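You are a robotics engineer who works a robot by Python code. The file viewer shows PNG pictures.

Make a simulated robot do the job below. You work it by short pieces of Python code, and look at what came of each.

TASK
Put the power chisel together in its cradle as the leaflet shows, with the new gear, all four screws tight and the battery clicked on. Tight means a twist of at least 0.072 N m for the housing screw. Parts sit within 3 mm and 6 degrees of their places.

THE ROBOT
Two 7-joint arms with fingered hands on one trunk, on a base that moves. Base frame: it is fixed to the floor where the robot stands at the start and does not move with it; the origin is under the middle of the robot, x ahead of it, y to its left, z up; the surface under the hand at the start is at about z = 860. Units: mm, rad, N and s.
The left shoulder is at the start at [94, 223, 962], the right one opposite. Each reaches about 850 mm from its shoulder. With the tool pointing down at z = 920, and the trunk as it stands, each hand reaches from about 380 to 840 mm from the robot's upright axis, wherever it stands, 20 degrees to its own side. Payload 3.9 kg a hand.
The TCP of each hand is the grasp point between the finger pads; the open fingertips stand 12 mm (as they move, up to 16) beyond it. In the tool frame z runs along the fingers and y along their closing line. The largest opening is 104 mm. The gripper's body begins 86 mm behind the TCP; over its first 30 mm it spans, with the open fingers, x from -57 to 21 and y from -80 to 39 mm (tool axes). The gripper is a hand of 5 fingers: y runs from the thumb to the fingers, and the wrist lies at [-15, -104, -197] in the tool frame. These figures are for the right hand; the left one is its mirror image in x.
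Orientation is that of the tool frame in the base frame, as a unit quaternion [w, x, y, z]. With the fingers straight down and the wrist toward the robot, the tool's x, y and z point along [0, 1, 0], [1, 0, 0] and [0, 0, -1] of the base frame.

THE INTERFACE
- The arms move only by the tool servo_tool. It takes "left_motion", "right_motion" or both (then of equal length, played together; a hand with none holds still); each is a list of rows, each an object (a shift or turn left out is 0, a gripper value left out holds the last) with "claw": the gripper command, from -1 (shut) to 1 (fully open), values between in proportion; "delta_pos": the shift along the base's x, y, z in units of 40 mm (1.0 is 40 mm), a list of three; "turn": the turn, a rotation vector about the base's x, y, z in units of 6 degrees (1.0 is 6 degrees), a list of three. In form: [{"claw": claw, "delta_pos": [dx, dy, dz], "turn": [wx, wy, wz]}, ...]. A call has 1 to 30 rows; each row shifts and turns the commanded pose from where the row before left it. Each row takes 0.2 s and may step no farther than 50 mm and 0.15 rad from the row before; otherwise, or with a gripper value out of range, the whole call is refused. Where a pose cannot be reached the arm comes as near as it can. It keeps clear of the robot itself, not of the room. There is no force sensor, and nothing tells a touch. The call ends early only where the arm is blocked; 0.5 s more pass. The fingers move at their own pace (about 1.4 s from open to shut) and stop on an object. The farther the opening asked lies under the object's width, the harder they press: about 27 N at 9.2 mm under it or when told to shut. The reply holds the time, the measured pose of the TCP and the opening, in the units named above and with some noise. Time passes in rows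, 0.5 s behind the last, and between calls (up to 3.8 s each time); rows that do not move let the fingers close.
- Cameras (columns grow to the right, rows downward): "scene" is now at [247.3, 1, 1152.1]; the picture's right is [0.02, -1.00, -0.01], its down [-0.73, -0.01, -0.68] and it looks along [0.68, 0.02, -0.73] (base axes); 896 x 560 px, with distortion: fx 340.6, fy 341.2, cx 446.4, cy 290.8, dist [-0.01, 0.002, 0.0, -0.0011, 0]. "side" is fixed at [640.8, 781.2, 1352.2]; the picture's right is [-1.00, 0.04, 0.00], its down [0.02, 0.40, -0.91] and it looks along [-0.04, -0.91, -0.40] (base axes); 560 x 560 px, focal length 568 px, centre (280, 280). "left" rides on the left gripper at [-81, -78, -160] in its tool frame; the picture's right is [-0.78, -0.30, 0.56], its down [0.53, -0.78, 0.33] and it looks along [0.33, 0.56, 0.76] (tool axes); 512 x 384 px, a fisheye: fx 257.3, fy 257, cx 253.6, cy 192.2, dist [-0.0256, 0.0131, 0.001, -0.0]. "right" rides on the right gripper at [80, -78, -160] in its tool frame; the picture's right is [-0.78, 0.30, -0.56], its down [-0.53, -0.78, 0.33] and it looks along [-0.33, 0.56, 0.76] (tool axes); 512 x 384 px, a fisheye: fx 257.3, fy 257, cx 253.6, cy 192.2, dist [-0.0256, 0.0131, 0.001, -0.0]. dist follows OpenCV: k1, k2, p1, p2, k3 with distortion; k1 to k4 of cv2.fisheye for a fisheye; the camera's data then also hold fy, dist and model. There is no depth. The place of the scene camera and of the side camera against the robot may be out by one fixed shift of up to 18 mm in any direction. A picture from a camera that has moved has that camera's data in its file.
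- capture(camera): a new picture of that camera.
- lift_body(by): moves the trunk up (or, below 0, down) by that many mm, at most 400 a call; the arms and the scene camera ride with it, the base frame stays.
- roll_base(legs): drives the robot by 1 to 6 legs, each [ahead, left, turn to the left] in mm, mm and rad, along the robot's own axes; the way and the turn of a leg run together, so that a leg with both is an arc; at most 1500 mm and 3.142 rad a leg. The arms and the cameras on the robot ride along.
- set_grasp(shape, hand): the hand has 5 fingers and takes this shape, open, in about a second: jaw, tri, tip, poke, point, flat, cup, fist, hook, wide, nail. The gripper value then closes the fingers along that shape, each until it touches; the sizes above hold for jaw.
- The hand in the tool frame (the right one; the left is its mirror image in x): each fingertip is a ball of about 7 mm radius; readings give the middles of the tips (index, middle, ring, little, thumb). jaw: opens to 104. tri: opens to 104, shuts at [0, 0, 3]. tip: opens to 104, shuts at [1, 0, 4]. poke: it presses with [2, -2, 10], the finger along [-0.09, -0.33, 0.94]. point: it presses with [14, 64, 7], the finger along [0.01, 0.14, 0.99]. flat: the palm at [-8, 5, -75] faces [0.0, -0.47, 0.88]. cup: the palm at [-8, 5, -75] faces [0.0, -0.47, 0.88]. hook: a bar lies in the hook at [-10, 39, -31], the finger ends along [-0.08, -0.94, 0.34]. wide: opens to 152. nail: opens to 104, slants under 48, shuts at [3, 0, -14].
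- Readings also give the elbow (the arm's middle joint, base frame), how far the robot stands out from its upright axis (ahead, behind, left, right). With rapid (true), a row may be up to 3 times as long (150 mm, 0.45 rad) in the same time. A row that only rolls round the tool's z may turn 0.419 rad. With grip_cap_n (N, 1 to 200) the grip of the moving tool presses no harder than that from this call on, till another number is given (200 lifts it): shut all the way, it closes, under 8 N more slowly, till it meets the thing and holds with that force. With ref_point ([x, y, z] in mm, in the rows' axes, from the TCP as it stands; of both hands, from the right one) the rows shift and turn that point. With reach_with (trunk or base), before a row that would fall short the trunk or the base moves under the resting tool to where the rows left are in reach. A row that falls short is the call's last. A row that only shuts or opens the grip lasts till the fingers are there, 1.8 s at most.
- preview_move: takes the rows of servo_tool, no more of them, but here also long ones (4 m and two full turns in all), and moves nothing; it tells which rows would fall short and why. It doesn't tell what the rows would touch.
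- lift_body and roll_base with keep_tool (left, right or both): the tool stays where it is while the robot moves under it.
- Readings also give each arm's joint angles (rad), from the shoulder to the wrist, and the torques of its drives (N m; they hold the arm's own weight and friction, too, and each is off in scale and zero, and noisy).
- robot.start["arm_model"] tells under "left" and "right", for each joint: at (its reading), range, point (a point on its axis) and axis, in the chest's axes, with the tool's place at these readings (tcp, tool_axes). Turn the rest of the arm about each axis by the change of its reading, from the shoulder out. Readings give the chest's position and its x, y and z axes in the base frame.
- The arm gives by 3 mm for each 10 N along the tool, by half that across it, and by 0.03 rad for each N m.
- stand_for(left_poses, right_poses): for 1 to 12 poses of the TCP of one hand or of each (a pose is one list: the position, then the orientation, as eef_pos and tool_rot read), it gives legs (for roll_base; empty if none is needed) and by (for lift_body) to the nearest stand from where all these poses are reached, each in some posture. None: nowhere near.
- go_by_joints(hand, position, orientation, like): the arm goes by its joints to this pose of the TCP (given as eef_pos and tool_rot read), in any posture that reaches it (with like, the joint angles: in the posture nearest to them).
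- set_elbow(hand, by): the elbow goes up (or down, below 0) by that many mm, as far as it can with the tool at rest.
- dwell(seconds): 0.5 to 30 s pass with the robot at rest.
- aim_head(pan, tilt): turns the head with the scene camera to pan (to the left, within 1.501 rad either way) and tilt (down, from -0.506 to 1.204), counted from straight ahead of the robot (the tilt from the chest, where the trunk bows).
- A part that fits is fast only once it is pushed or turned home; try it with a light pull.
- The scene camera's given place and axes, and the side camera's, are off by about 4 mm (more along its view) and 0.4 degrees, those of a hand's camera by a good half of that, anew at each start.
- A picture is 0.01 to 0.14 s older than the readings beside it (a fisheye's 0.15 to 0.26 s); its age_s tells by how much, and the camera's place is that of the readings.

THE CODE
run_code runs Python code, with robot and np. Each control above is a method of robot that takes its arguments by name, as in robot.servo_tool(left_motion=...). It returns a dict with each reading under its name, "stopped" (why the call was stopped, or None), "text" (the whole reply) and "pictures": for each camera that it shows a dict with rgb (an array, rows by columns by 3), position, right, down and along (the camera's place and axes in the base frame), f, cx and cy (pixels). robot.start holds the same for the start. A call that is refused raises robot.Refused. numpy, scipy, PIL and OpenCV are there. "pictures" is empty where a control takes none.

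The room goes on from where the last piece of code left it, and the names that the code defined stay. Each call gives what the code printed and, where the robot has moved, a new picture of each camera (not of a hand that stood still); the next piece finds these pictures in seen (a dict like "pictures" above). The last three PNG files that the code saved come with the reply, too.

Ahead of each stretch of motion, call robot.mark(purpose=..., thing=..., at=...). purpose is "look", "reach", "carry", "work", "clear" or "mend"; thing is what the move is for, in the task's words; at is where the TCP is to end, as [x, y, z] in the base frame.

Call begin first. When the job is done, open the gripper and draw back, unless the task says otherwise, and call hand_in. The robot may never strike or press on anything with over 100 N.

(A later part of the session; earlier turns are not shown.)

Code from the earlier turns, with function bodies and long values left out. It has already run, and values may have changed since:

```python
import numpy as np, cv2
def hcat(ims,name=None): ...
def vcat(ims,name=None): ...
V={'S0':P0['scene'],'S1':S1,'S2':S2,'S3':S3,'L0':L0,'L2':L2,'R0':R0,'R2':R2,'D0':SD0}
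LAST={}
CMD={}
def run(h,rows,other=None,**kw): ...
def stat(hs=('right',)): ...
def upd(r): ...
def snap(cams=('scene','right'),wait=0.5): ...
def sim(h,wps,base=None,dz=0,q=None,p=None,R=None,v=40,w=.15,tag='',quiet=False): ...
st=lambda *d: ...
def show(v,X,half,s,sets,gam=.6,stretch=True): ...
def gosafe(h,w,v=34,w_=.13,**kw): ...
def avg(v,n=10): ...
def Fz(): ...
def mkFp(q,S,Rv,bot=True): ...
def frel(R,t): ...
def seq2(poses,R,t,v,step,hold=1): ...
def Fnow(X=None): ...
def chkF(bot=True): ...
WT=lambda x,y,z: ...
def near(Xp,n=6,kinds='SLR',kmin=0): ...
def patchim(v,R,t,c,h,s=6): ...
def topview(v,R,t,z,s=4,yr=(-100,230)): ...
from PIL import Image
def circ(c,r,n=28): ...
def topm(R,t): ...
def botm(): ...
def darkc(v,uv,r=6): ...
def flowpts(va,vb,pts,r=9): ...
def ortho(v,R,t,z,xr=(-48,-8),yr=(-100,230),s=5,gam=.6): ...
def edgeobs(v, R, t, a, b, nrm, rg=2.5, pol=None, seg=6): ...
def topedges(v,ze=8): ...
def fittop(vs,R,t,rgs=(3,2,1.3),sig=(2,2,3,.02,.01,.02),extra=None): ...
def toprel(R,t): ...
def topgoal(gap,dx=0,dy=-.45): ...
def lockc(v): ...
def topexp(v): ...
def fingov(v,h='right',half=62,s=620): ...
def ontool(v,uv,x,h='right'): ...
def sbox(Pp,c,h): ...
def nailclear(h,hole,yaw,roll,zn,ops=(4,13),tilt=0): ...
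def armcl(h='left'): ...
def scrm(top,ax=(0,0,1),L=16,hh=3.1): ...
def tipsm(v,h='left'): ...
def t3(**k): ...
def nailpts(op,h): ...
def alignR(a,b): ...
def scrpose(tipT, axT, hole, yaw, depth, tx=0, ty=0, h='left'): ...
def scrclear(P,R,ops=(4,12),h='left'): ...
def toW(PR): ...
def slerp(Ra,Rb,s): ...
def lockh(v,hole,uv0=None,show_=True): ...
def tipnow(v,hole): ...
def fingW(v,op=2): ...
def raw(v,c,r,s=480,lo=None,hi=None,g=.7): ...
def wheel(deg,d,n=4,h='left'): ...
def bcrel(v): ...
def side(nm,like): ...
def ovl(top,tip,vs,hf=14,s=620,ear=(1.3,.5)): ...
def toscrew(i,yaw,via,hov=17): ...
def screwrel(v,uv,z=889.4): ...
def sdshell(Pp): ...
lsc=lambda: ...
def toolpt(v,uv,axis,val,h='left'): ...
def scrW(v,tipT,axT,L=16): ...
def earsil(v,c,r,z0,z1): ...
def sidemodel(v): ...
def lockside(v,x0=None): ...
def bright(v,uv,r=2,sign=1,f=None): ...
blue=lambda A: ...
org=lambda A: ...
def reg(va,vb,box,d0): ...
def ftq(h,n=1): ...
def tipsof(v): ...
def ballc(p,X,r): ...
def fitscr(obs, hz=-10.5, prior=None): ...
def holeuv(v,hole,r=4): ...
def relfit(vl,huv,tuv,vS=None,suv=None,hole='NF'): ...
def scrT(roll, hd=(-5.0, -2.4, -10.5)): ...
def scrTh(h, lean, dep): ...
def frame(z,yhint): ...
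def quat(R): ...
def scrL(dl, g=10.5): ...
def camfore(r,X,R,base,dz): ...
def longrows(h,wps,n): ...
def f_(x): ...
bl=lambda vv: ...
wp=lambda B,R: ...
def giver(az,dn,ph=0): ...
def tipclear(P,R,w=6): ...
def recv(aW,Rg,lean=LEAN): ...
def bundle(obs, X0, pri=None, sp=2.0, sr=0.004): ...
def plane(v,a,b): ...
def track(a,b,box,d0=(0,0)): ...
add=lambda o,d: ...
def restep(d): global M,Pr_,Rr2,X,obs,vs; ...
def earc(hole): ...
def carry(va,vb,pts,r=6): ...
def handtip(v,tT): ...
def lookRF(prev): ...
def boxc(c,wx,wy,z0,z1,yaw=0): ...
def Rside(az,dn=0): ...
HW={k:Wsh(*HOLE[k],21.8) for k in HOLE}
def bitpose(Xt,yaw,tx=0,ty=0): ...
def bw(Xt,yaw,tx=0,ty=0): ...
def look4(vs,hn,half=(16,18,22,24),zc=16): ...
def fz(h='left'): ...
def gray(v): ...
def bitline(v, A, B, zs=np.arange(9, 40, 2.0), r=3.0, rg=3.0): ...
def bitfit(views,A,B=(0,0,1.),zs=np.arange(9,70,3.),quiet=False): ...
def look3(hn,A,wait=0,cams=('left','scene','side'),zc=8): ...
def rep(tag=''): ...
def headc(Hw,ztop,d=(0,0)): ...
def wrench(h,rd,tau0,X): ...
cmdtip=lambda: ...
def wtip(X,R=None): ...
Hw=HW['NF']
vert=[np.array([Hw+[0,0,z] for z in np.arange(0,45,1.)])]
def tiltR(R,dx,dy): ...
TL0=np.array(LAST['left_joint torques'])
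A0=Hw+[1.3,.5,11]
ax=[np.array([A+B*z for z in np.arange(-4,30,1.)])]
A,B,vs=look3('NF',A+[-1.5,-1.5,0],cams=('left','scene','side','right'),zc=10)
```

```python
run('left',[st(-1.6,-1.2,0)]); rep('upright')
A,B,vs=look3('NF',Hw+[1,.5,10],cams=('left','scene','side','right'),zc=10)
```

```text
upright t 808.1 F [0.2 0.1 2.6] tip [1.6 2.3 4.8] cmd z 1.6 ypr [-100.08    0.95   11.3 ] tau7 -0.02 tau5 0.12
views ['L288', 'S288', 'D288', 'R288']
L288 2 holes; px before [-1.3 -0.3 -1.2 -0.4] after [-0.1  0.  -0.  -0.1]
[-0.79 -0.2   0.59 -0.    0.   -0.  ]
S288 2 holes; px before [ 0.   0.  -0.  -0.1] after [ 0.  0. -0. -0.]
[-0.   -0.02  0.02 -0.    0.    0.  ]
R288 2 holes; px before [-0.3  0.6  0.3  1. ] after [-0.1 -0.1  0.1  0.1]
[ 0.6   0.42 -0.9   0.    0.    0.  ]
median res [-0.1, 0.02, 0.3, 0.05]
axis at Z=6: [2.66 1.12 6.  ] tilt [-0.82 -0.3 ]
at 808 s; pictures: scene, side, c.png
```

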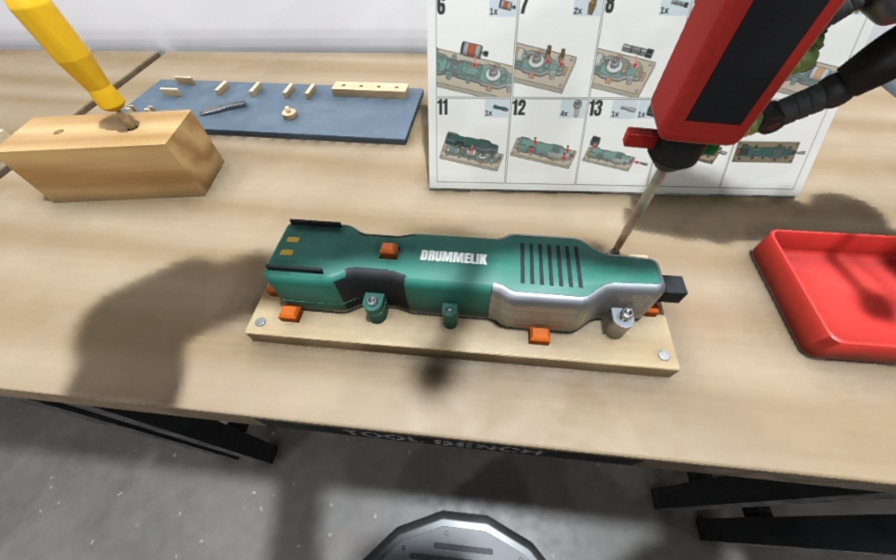

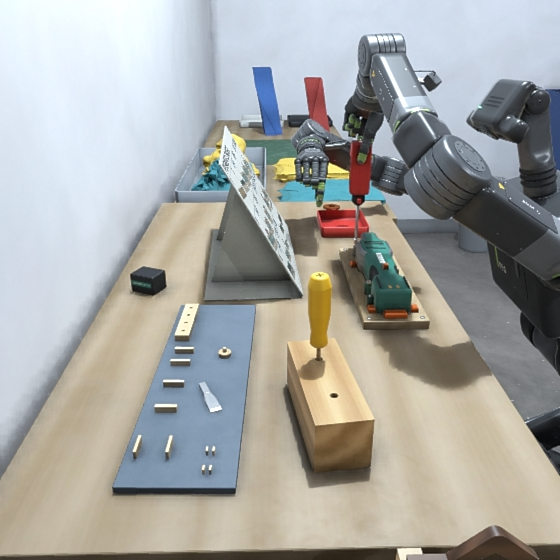

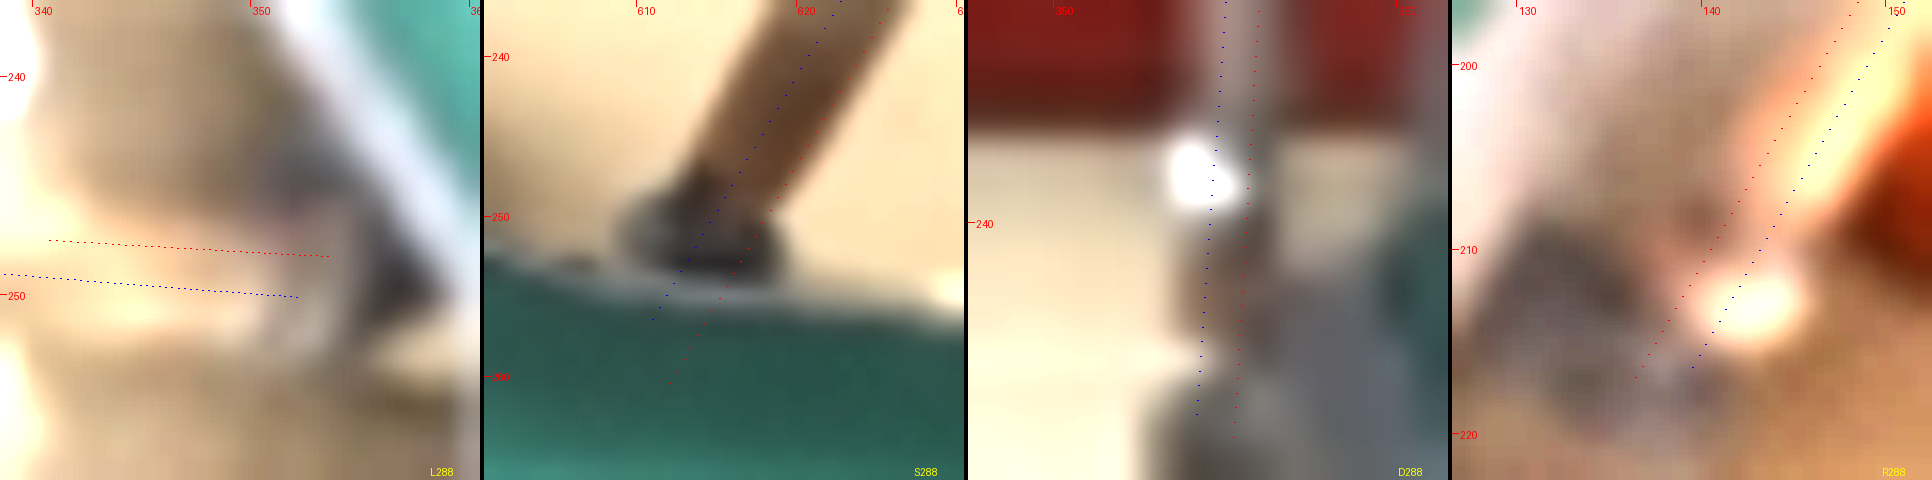

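```python
run('left',[st(0.3,0.3,1.6)]); rep('eased')
A,B,vs=look3('NF',Hw+[1,.5,10],cams=('left','scene','side','right'),zc=10)
```

```text
eased t 808.5 F [ 0.2 -0.2 -0.7] tip [1.1 1.  6.7] cmd z 3.2 ypr [-100.22    0.79   11.21] tau7 -0.09 tau5 0.18
views ['L289', 'S289', 'D289', 'R289']
L289 2 holes; px before [-0.5  0.3 -0.4  0. ] after [-0.   0.1  0.  -0.1]
[-0.18  0.16  0.38  0.    0.   -0.  ]
S289 2 holes; px before [-0.1  0.1  0.   0. ] after [-0.  0.  0. -0.]
[-0.01  0.02 -0.02  0.    0.    0.  ]
R289 2 holes; px before [-0.3  0.7  0.2  1.2] after [-0.1 -0.1  0.1  0.1]
[ 0.6   0.49 -0.99  0.    0.   -0.  ]
median res [-0.24, 0.28, 0.71, 0.01]
axis at Z=6: [ 1.7  -2.77  6.  ] tilt [-1.69  2.55]
at 809 s; pictures: scene, side, c.png
```

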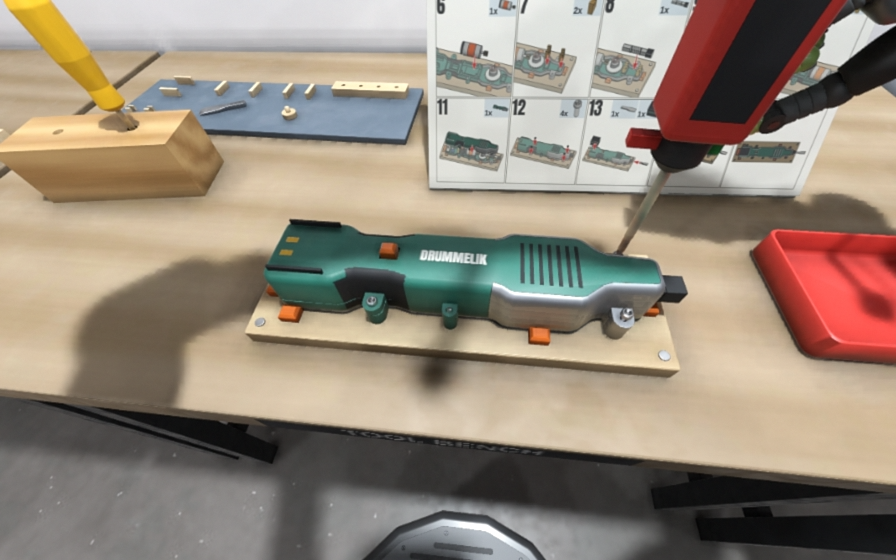

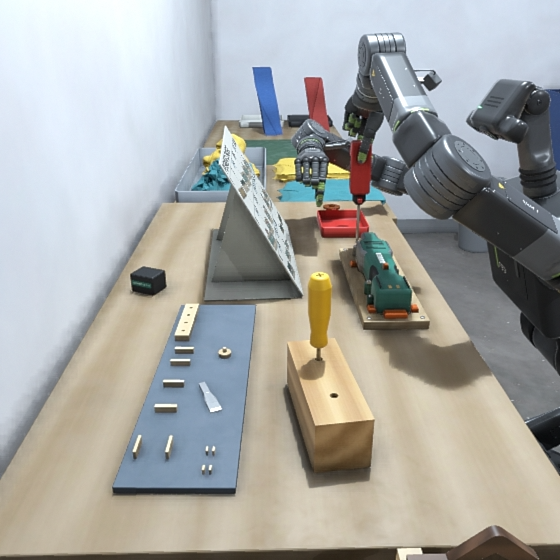

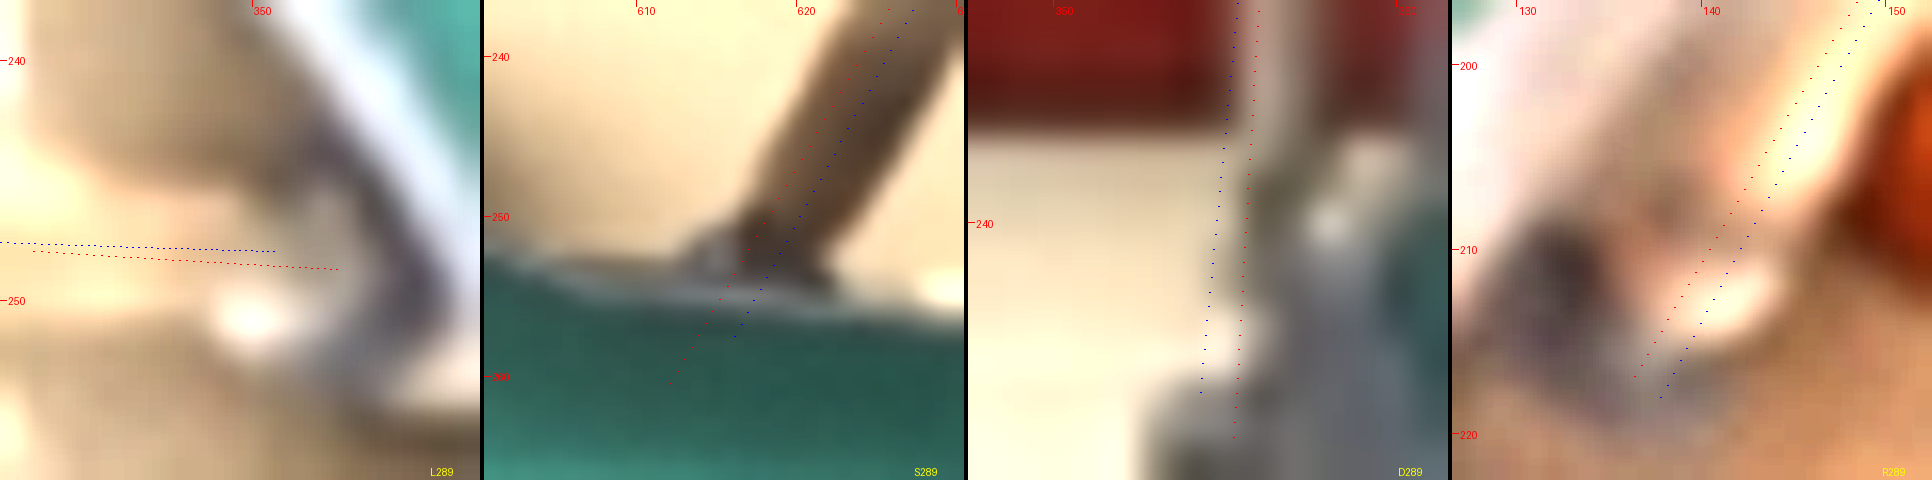

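```python
run('left',[st(0.5,1.1,0),st(0,0,0),st(0,0,-1.2),st(0,0,-1.2)]); rep('seat')
A,B,vs=look3('NF',Hw+[0,0,10],cams=('left','scene','side','right'),zc=10)
for vv in ([vs[1],vs[3]],[vs[1],vs[2]]):
    A_,B_=bitfit(vv,Hw+[0,0,10],quiet=True); print(vv,(A_-Hw).round(2),np.degrees(B_[:2]).round(2))
```

```text
seat t 810.1 F [-0.2  0.1  2.9] tip [2.2 2.3 4.7] cmd z 0.8 ypr [-100.09    0.73   11.34] tau7 -0.14 tau5 0.03
views ['L290', 'S290', 'D290', 'R290']
L290 2 holes; px before [-0.8 -0.9 -0.7 -0.6] after [-0.  -0.1  0.   0.1]
[-0.62 -0.59  0.08 -0.    0.    0.  ]
S290 2 holes; px before [0. 0. 0. 0.] after [0. 0. 0. 0.]
[0. 0. 0. 0. 0. 0.]
R290 2 holes; px before [-0.3  0.7  0.2  1.2] after [-0.1 -0.1  0.1  0.1]
[ 0.6   0.49 -0.99  0.    0.   -0.  ]
median res [0.1, -0.0, 0.3, 0.09]
axis at Z=6: [ 2.54 -0.8   6.  ] tilt [-1.01  0.88]
['S290', 'R290'] [ 2.71 -1.1  10.  ] [-1.2   1.95]
['S290', 'D290'] [ 0.63  0.45 10.  ] [ 0.43 -0.11]
at 810 s; pictures: scene, side, c.png
```

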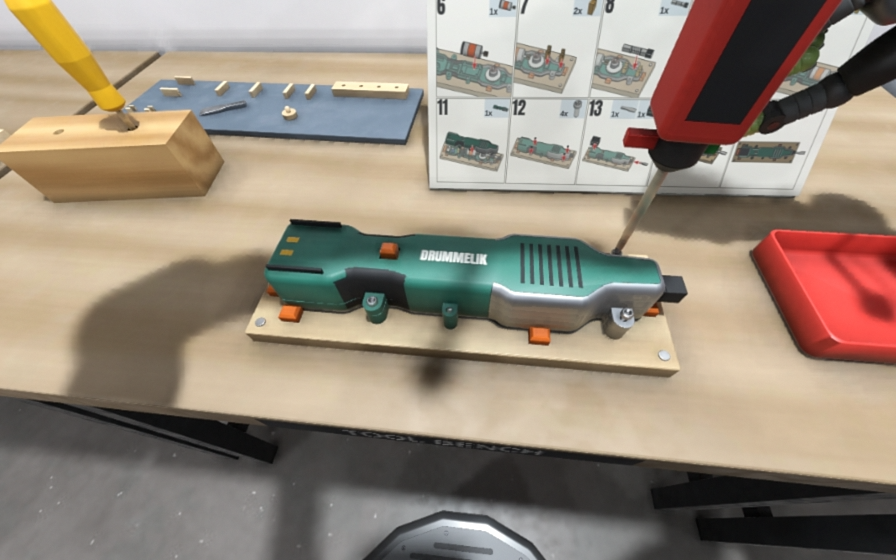

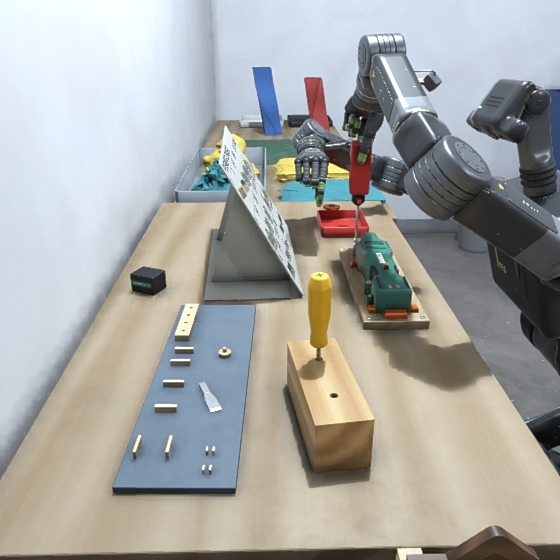

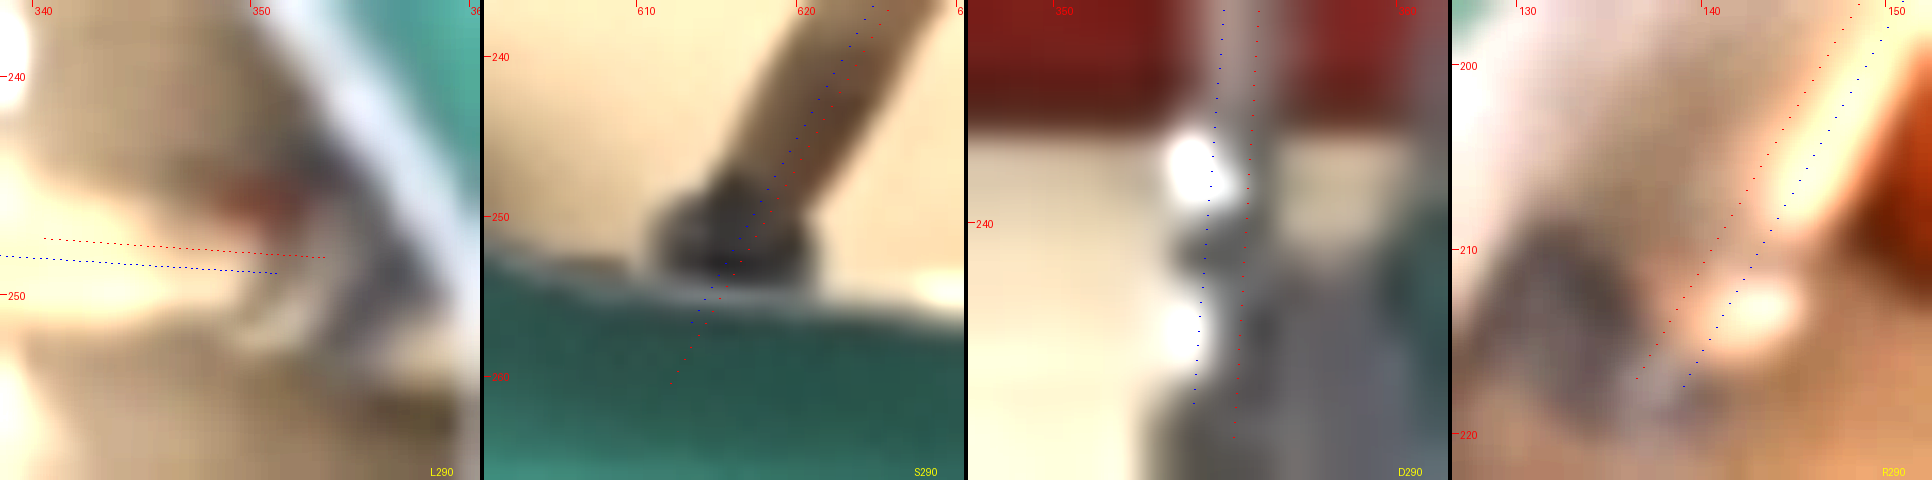

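```python
run('left',[st(-.2,0,-2.1),st(-.2,0,-2.1)]+[st(0,0,-.25)]*6); rep('running'); print(wrench('left',LAST,TL0,Hw+[0,0,4])[0].round(3))
vs=snap(('scene','right'),wait=0)
upd(robot.dwell(seconds=0.5)); rep('dwell'); print(wrench('left',LAST,TL0,Hw+[0,0,4])[0].round(3))
for v in vs: lockc(v)
hcat([show(v,Hw+[0,0,10],14,420,[((255,0,0),vert)],gam=1.) for v in ('S290',vs[0],'R290',vs[1])]).save('c.png')
```

```text
running t 811.9 F [-0.2  0.4  6.4] tip [2.8 2.8 1.9] cmd z -4.9 ypr [-100.12    0.77   11.37] tau7 -0.17 tau5 0.03
[-0.12  0.32  6.29  0.14]
views ['S291', 'R291']
dwell t 814.4 F [0.1 0.  4.9] tip [2.8 2.8 1.4] cmd z -4.9 ypr [-100.14    0.81   11.36] tau7 -0.02 tau5 0.05
[ 0.06  0.04  4.94 -0.02]
S291 2 holes; px before [0. 0. 0. 0.] after [0. 0. 0. 0.]
[0. 0. 0. 0. 0. 0.]
R291 2 holes; px before [0.9 1.2 1.7 1.8] after [-0.1 -0.2  0.2  0.2]
[ 1.74  0.82 -0.9   0.   -0.   -0.  ]
at 815 s; pictures: scene, left, side, c.png
```

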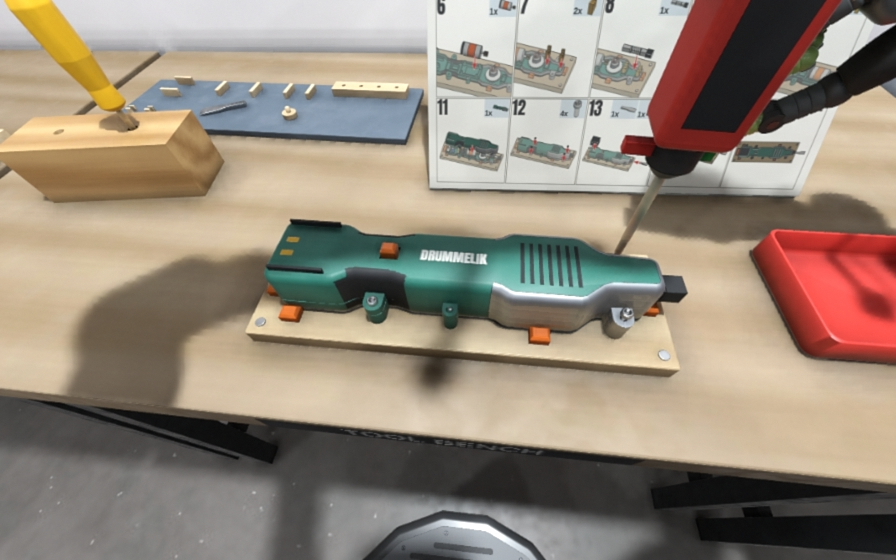

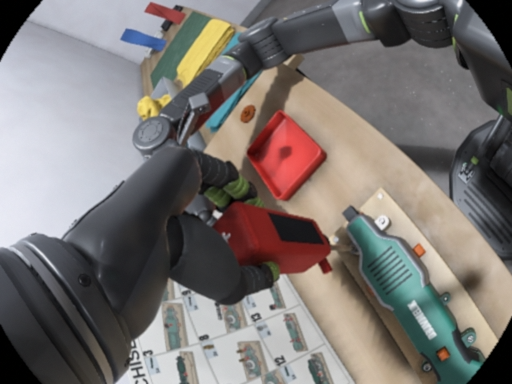

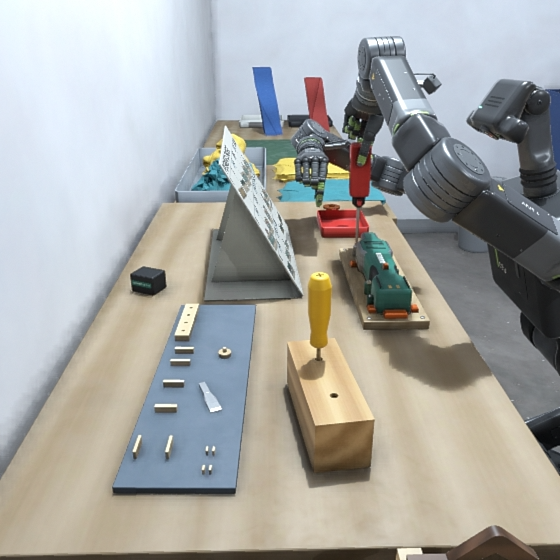

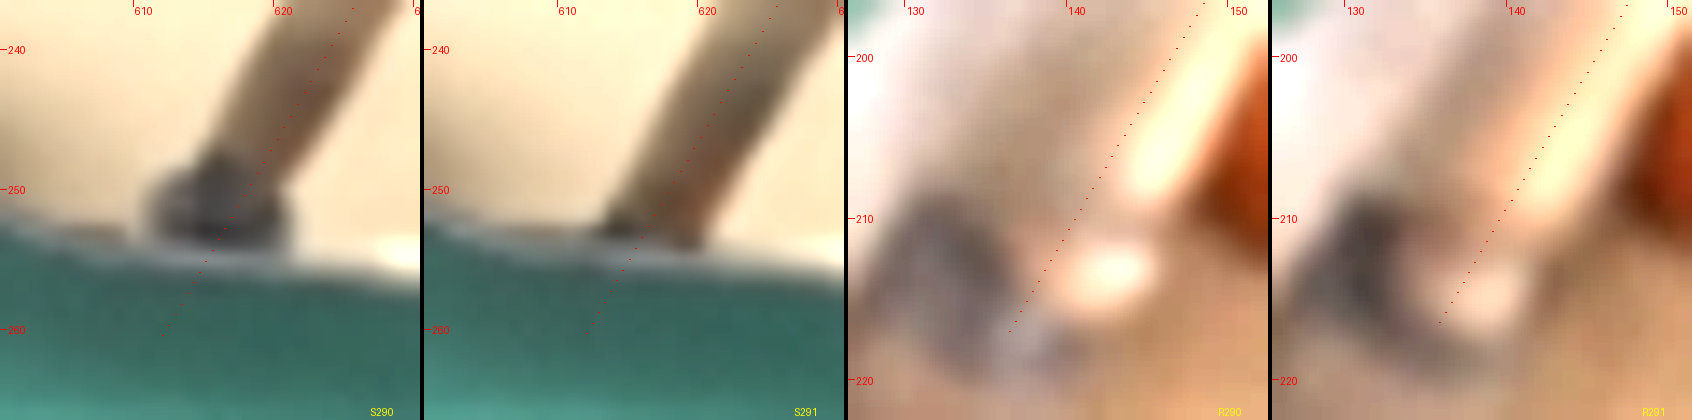

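```python
run('left',[st(0,0.1,-2.0),st(0,0.1,-2.0)]+[st(0,0,-.4)]*7+[st(0,0,0)]*7); rep('running'); print(wrench('left',LAST,TL0,Hw+[0,0,4])[0].round(3))
upd(robot.dwell(seconds=0.5)); rep('dwell'); print(wrench('left',LAST,TL0,Hw+[0,0,4])[0].round(3))
vs=snap(('scene','right'),wait=0)
for v in vs: lockc(v)
hcat([show(v,Hw+[0,0,6],12,420,[((255,0,0),vert),((0,0,255),headc(Hw,3.1))],gam=1.) for v in ('S291',vs[0],'R291',vs[1])]).save('c.png')
```

```text
running t 822.4 F [-0.1  0.9 13.5] tip [ 2.5  0.8 -2.9] cmd z -11.7 ypr [-99.66   0.51  11.35] tau7 -0.16 tau5 0.06
[-0.08  0.83 13.37  0.17]
dwell t 823.6 F [-0.5  1.6 15.5] tip [ 1.1  2.9 -2.7] cmd z -11.7 ypr [-99.66   0.67  11.29] tau7 -0.17 tau5 -0.05
[-0.43  1.5  15.42  0.12]
views ['S292', 'R292']
S292 2 holes; px before [ 0.1  0.  -0.2 -0. ] after [ 0.1  0.  -0.1  0. ]
[-0.    0.01  0.12 -0.    0.   -0.  ]
R292 2 holes; px before [0.8 1.2 1.6 1.7] after [-0.1 -0.2  0.2  0.2]
[ 1.68  0.79 -0.96  0.   -0.    0.  ]
at 826 s; pictures: scene, left, side, c.png
```

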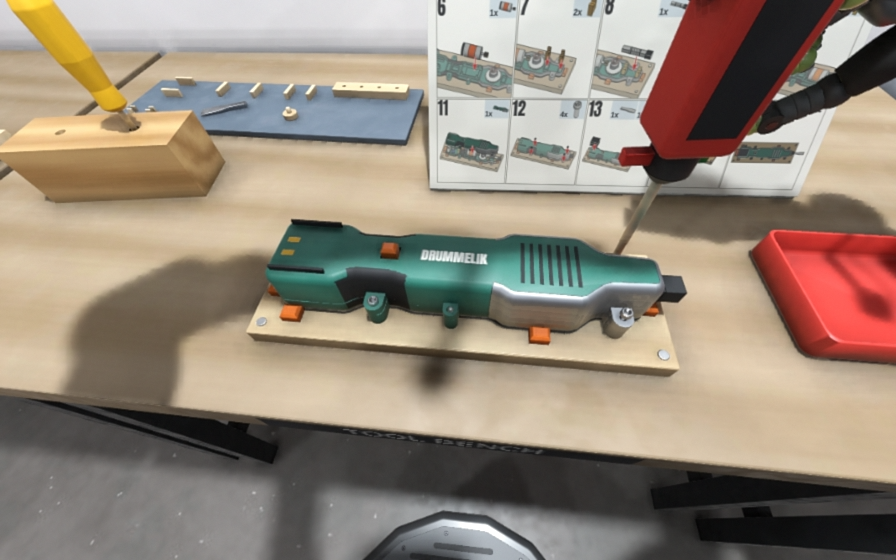

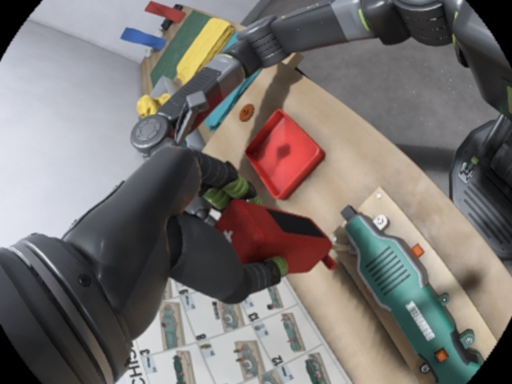

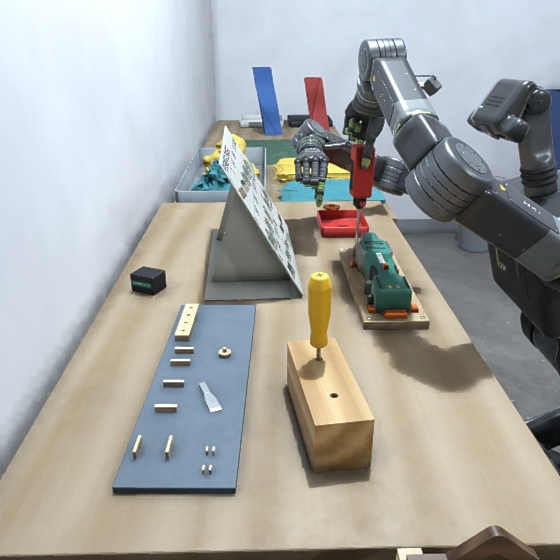

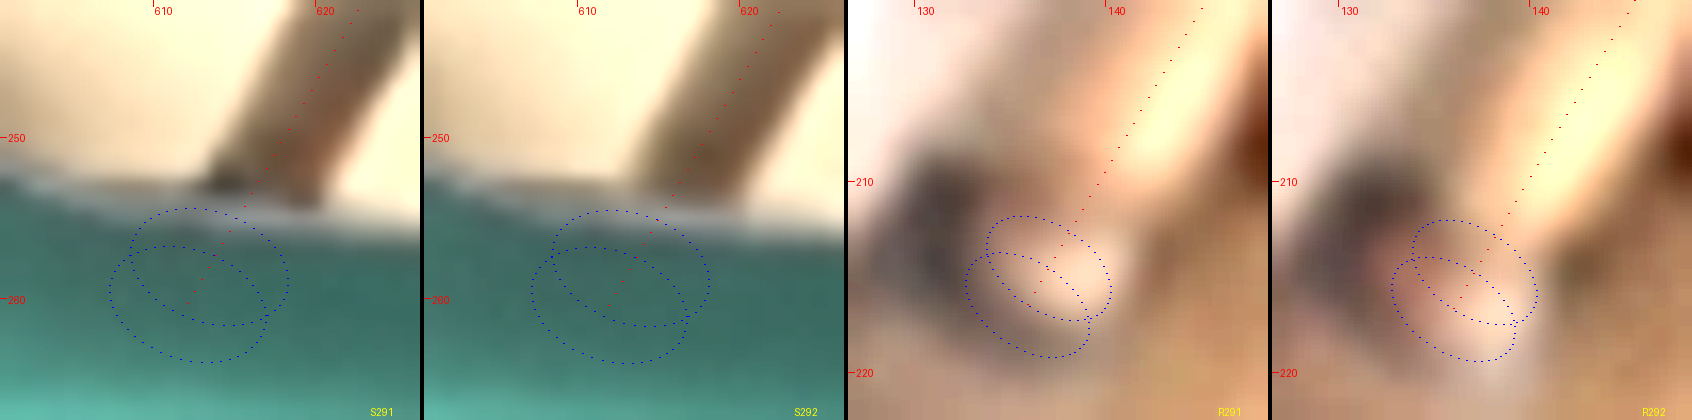

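```python
t0=cmdtip(); H2=HW['NN']; offc=np.r_[(t0-Hw)[:2],0]; print(offc)
R1=CMD['left'][1].copy()
wps=[wtip(t0+[0,0,24],R1),wtip(t0+[-3,0,50],R1),wtip(t0+[-18,0,62],R1),wtip(H2+offc+[12,0,50],R1),wtip(H2+offc+[0,0,38],R1),wtip(H2+offc+[-1,0,21],R1)]
print(sim('left',wps))
robot.mark(purpose='reach',thing='housing screw (near front)',at=[float(x) for x in wps[-1][0].round(0)])
r=gosafe('left',wps,v=22)
Hw=HW['NN']; TL0=np.array(LAST['left_joint torques']); rep('hover'); stat(['left'])
vs=snap(('left','scene','side','right'),wait=0.5)
for v in vs: avg(v,5)
for v in vs:
    if v[0]!='D': lockc(v)
vert=[np.array([Hw+[0,0,z] for z in np.arange(0,45,1.)])]
ims=[show(v,Hw+[0,0,14],20,560,[((255,0,0),vert)],gam=1.) for v in vs]
vcat([hcat(ims[:2]),hcat(ims[2:])]).save('c.png')
```

```text
[0.6 3.7 0. ]
 rows 4 ikerr 0.000 margin (0.45, 1, 2) {} q [ 2.48  0.17 -1.17  1.43  2.15 -1.42 -0.25] elbow [ 348.  -16. 1160.]
[ 2.48  0.17 -1.17  1.43  2.15 -1.42 -0.25]
rows 8 err [-1.68 -2.28  3.47] [-0.04 -0.22 -0.21] meas-cmd [-1.68 -2.28  3.47] [-0.04 -0.22 -0.21]
hover t 828.7 F [0. 0. 0.] tip [-1.3  1.3 24.5] cmd z 21.0 ypr [-100.18    0.84   11.26] tau7 -0.09 tau5 -0.07
left t 828.7 [ 369.41 -382.43 1120.58] ypr [-100.18    0.84   11.26] open 32.2 q [ 2.49  0.17 -1.17  1.44  2.15 -1.42 -0.25] m-c [-1.68 -2.28  3.47]
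views ['L293', 'S293', 'D293', 'R293']
L293 no holes
None
S293 2 holes; px before [ 0.1  0.  -0.  -0.1] after [ 0.  0. -0. -0.]
[ 0.01 -0.01  0.08 -0.   -0.    0.  ]
R293 2 holes; px before [0.6 1.2 1.4 1.3] after [-0.2 -0.   0.2  0. ]
[ 1.31  0.71 -0.68  0.   -0.    0.  ]
at 829 s; pictures: scene, left, side, c.png
```

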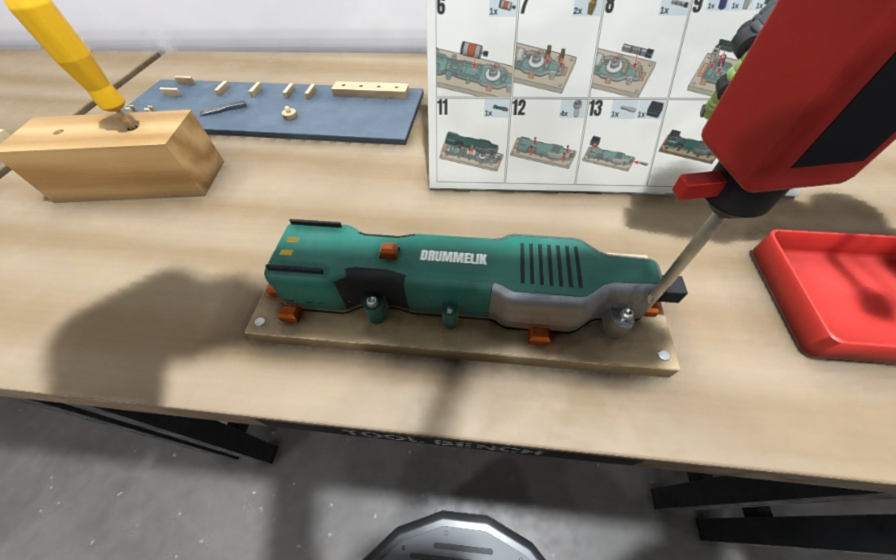

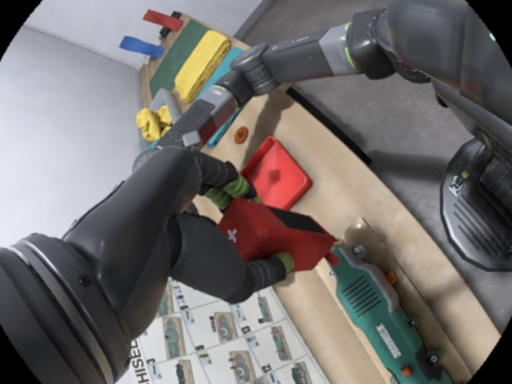

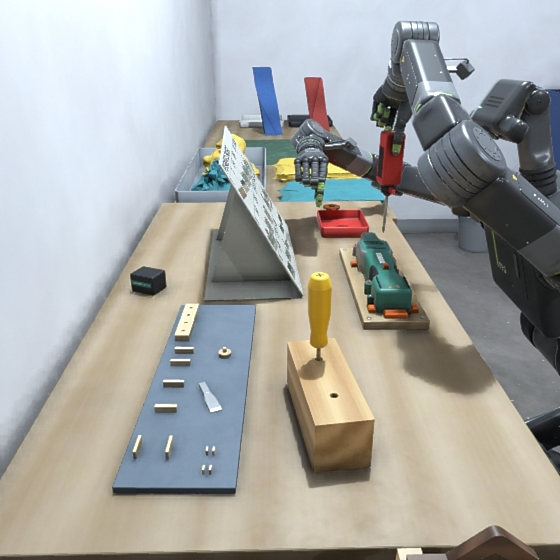

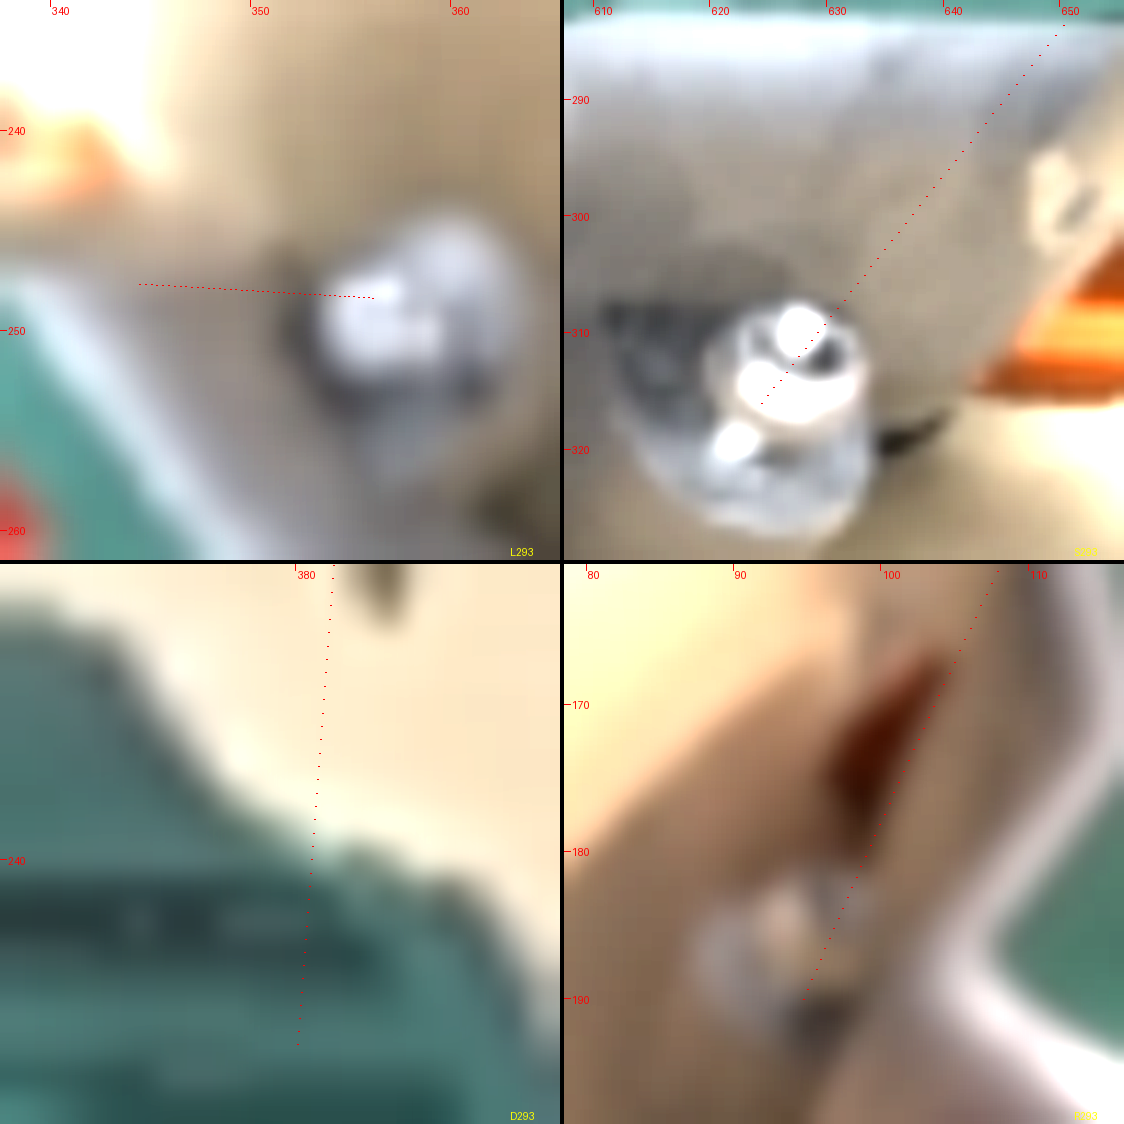

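```python
ims=[show(v,Hw+[0,0,45],60,700,[((255,0,0),vert)],gam=.8) for v in vs]
vcat([hcat(ims[:2]),hcat(ims[2:])]).save('c.png')
hcat([Image.fromarray(V[v]['rgb']).crop((190,150,370,330)).resize((600,600),Image.BICUBIC) for v in ('L270','L283','L293')]).save('d.png')
```

```text
at 829 s; pictures: c.png, d.png
```

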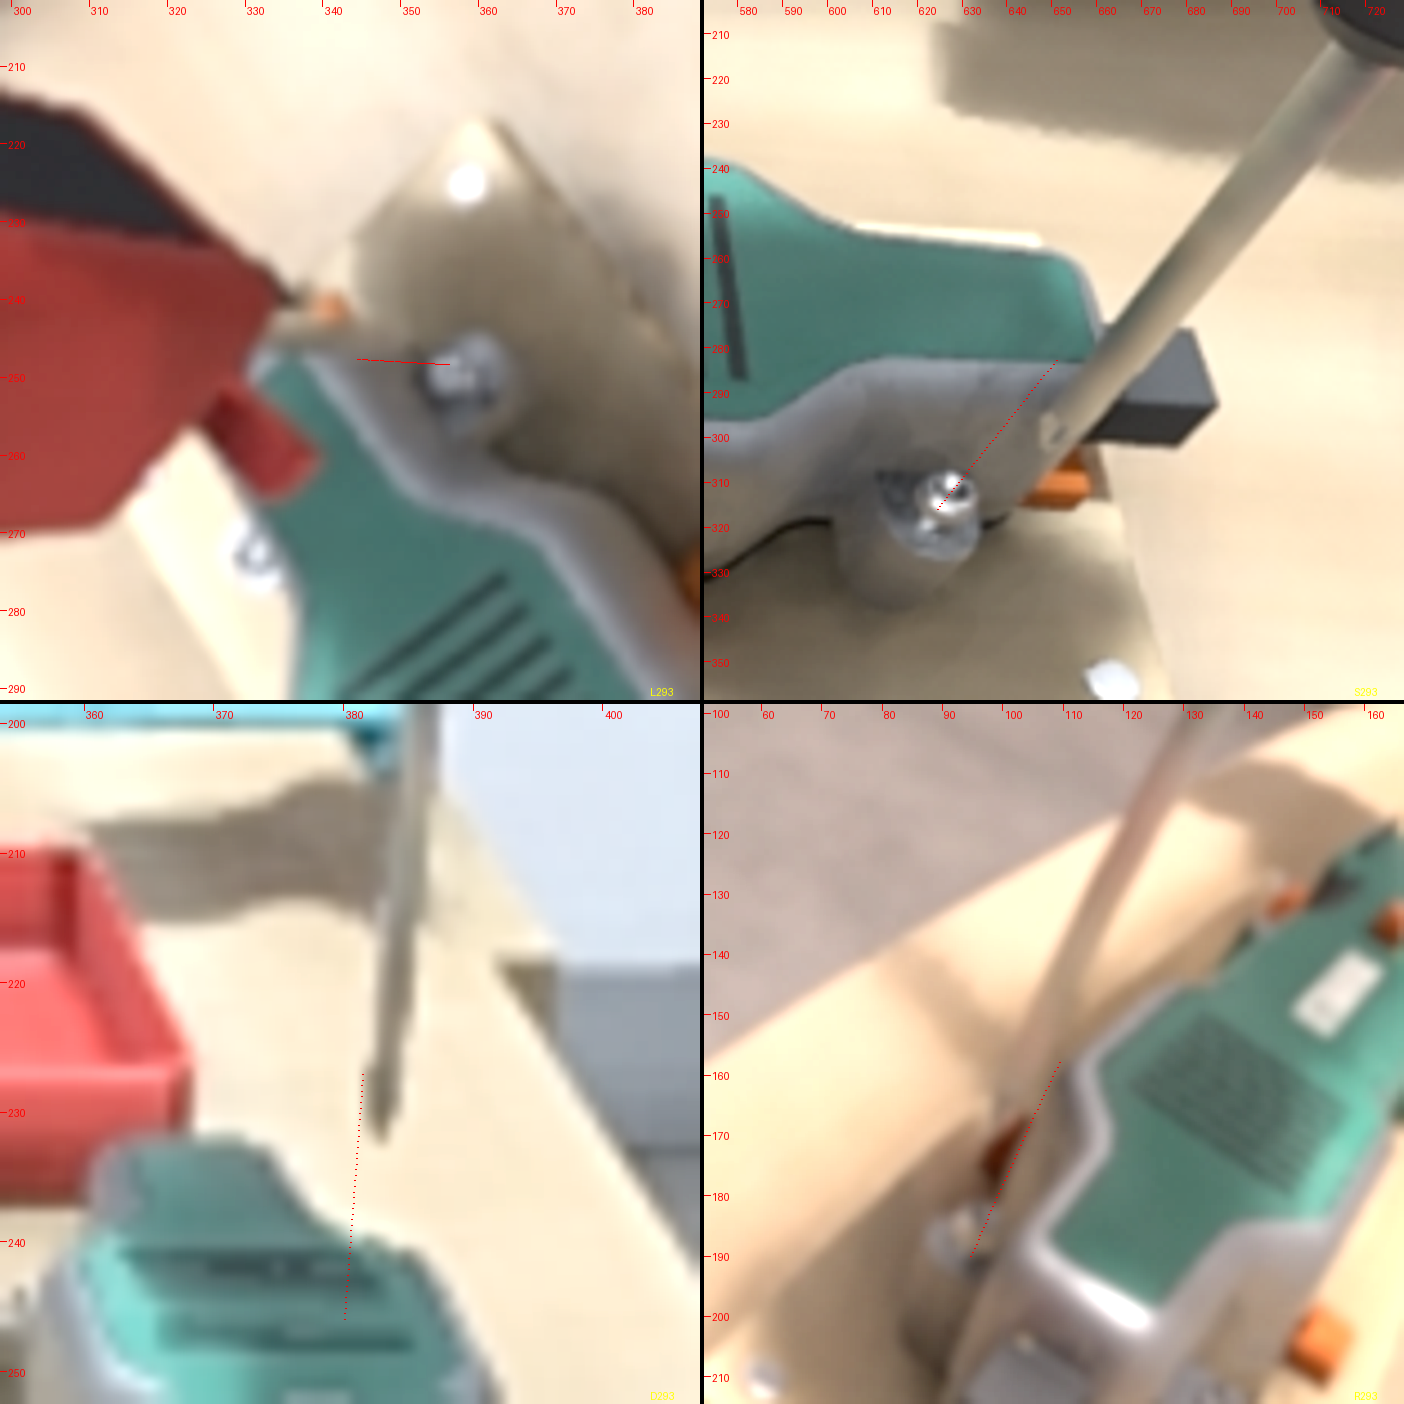

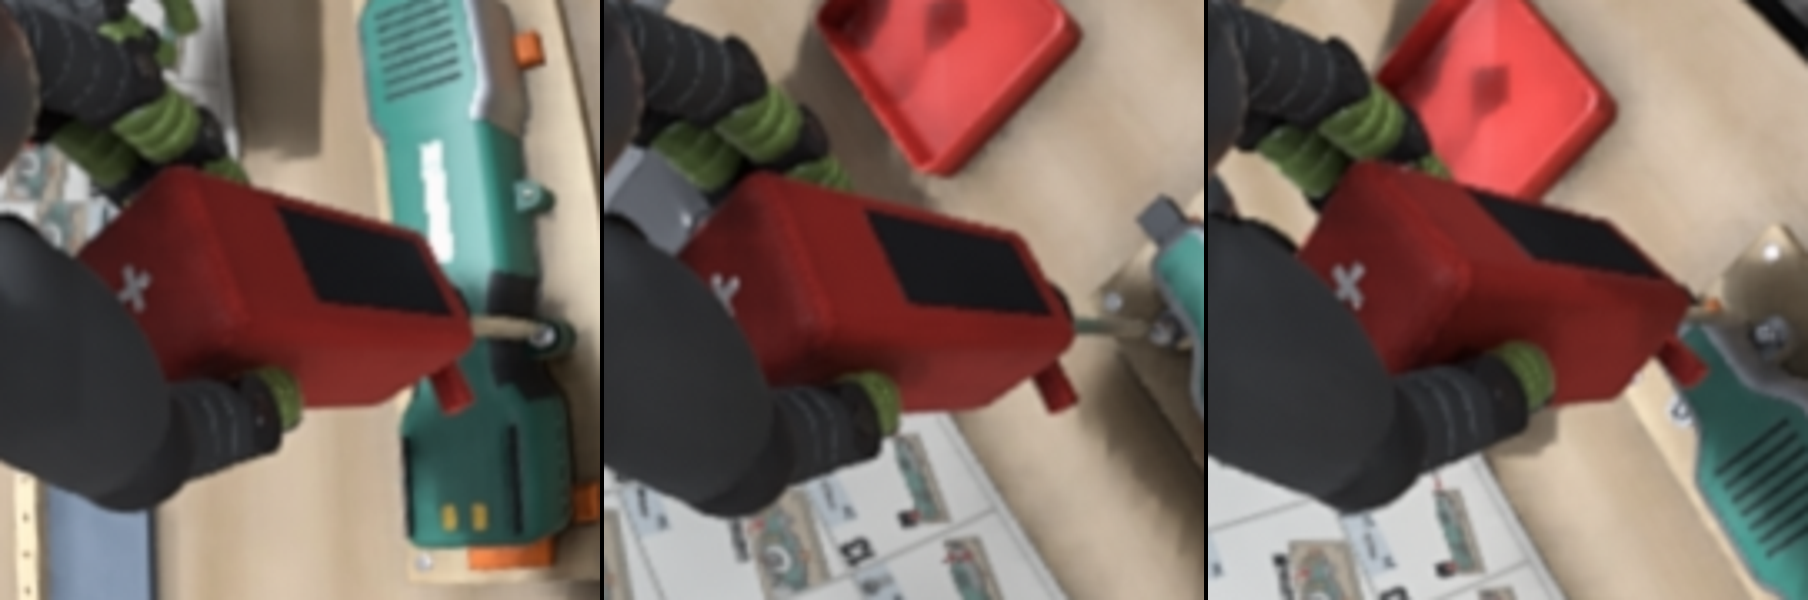

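```python
Xt=np.array(t3(S293=(647.5,303.5),D293=(383,232.3))); print(Xt-Hw)
A,B=bitfit(['S293','D293','R293'],Xt,(-.02,0,1)); print((A-Hw).round(2),np.degrees(B[:2]).round(2))
for vv in (['S293','R293'],['S293','D293']):
    A_,B_=bitfit(vv,A,B,quiet=True); print(vv,(A_-Hw).round(2),np.degrees(B_[:2]).round(2))
Xh=np.array(t3(S293=(627.7,311.7),R293=(96.8,184.3))); print('head',Xh-Hw)
ax=[np.array([A+B*z for z in np.arange(0,75,1.5)])]
axs=(Xh-(Hw+[0,0,-9])); axs/=np.linalg.norm(axs)
ec=[Hw+8*np.c_[np.cos(np.linspace(0,6.28,60)),np.sin(np.linspace(0,6.28,60)),np.zeros(60)]]
ims=[show(v,Hw+[0,0,45],56,600,[((0,0,255),ax)],gam=.8) for v in vs[1:]]
ims2=[show(v,Hw+[0,0,5],12,600,[((255,0,0),scrm(Xh,axs)[:2]),((0,0,255),ec)],gam=1.3,stretch=True) for v in (vs[1],vs[3],vs[0])]
vcat([hcat(ims),hcat(ims2)]).save('c.png')
```

```text
[-5.85 -3.24 29.8 ]
median res [0.01, -0.04, -0.0]
[-4.62 -4.74 29.8 ] [-1.23  2.51]
['S293', 'R293'] [-4.63 -4.76 29.8 ] [-1.28  2.6 ]
['S293', 'D293'] [-4.57 -4.78 29.8 ] [-1.17  2.47]
head [-0.65  0.66  7.5 ]
at 829 s; pictures: c.png
```

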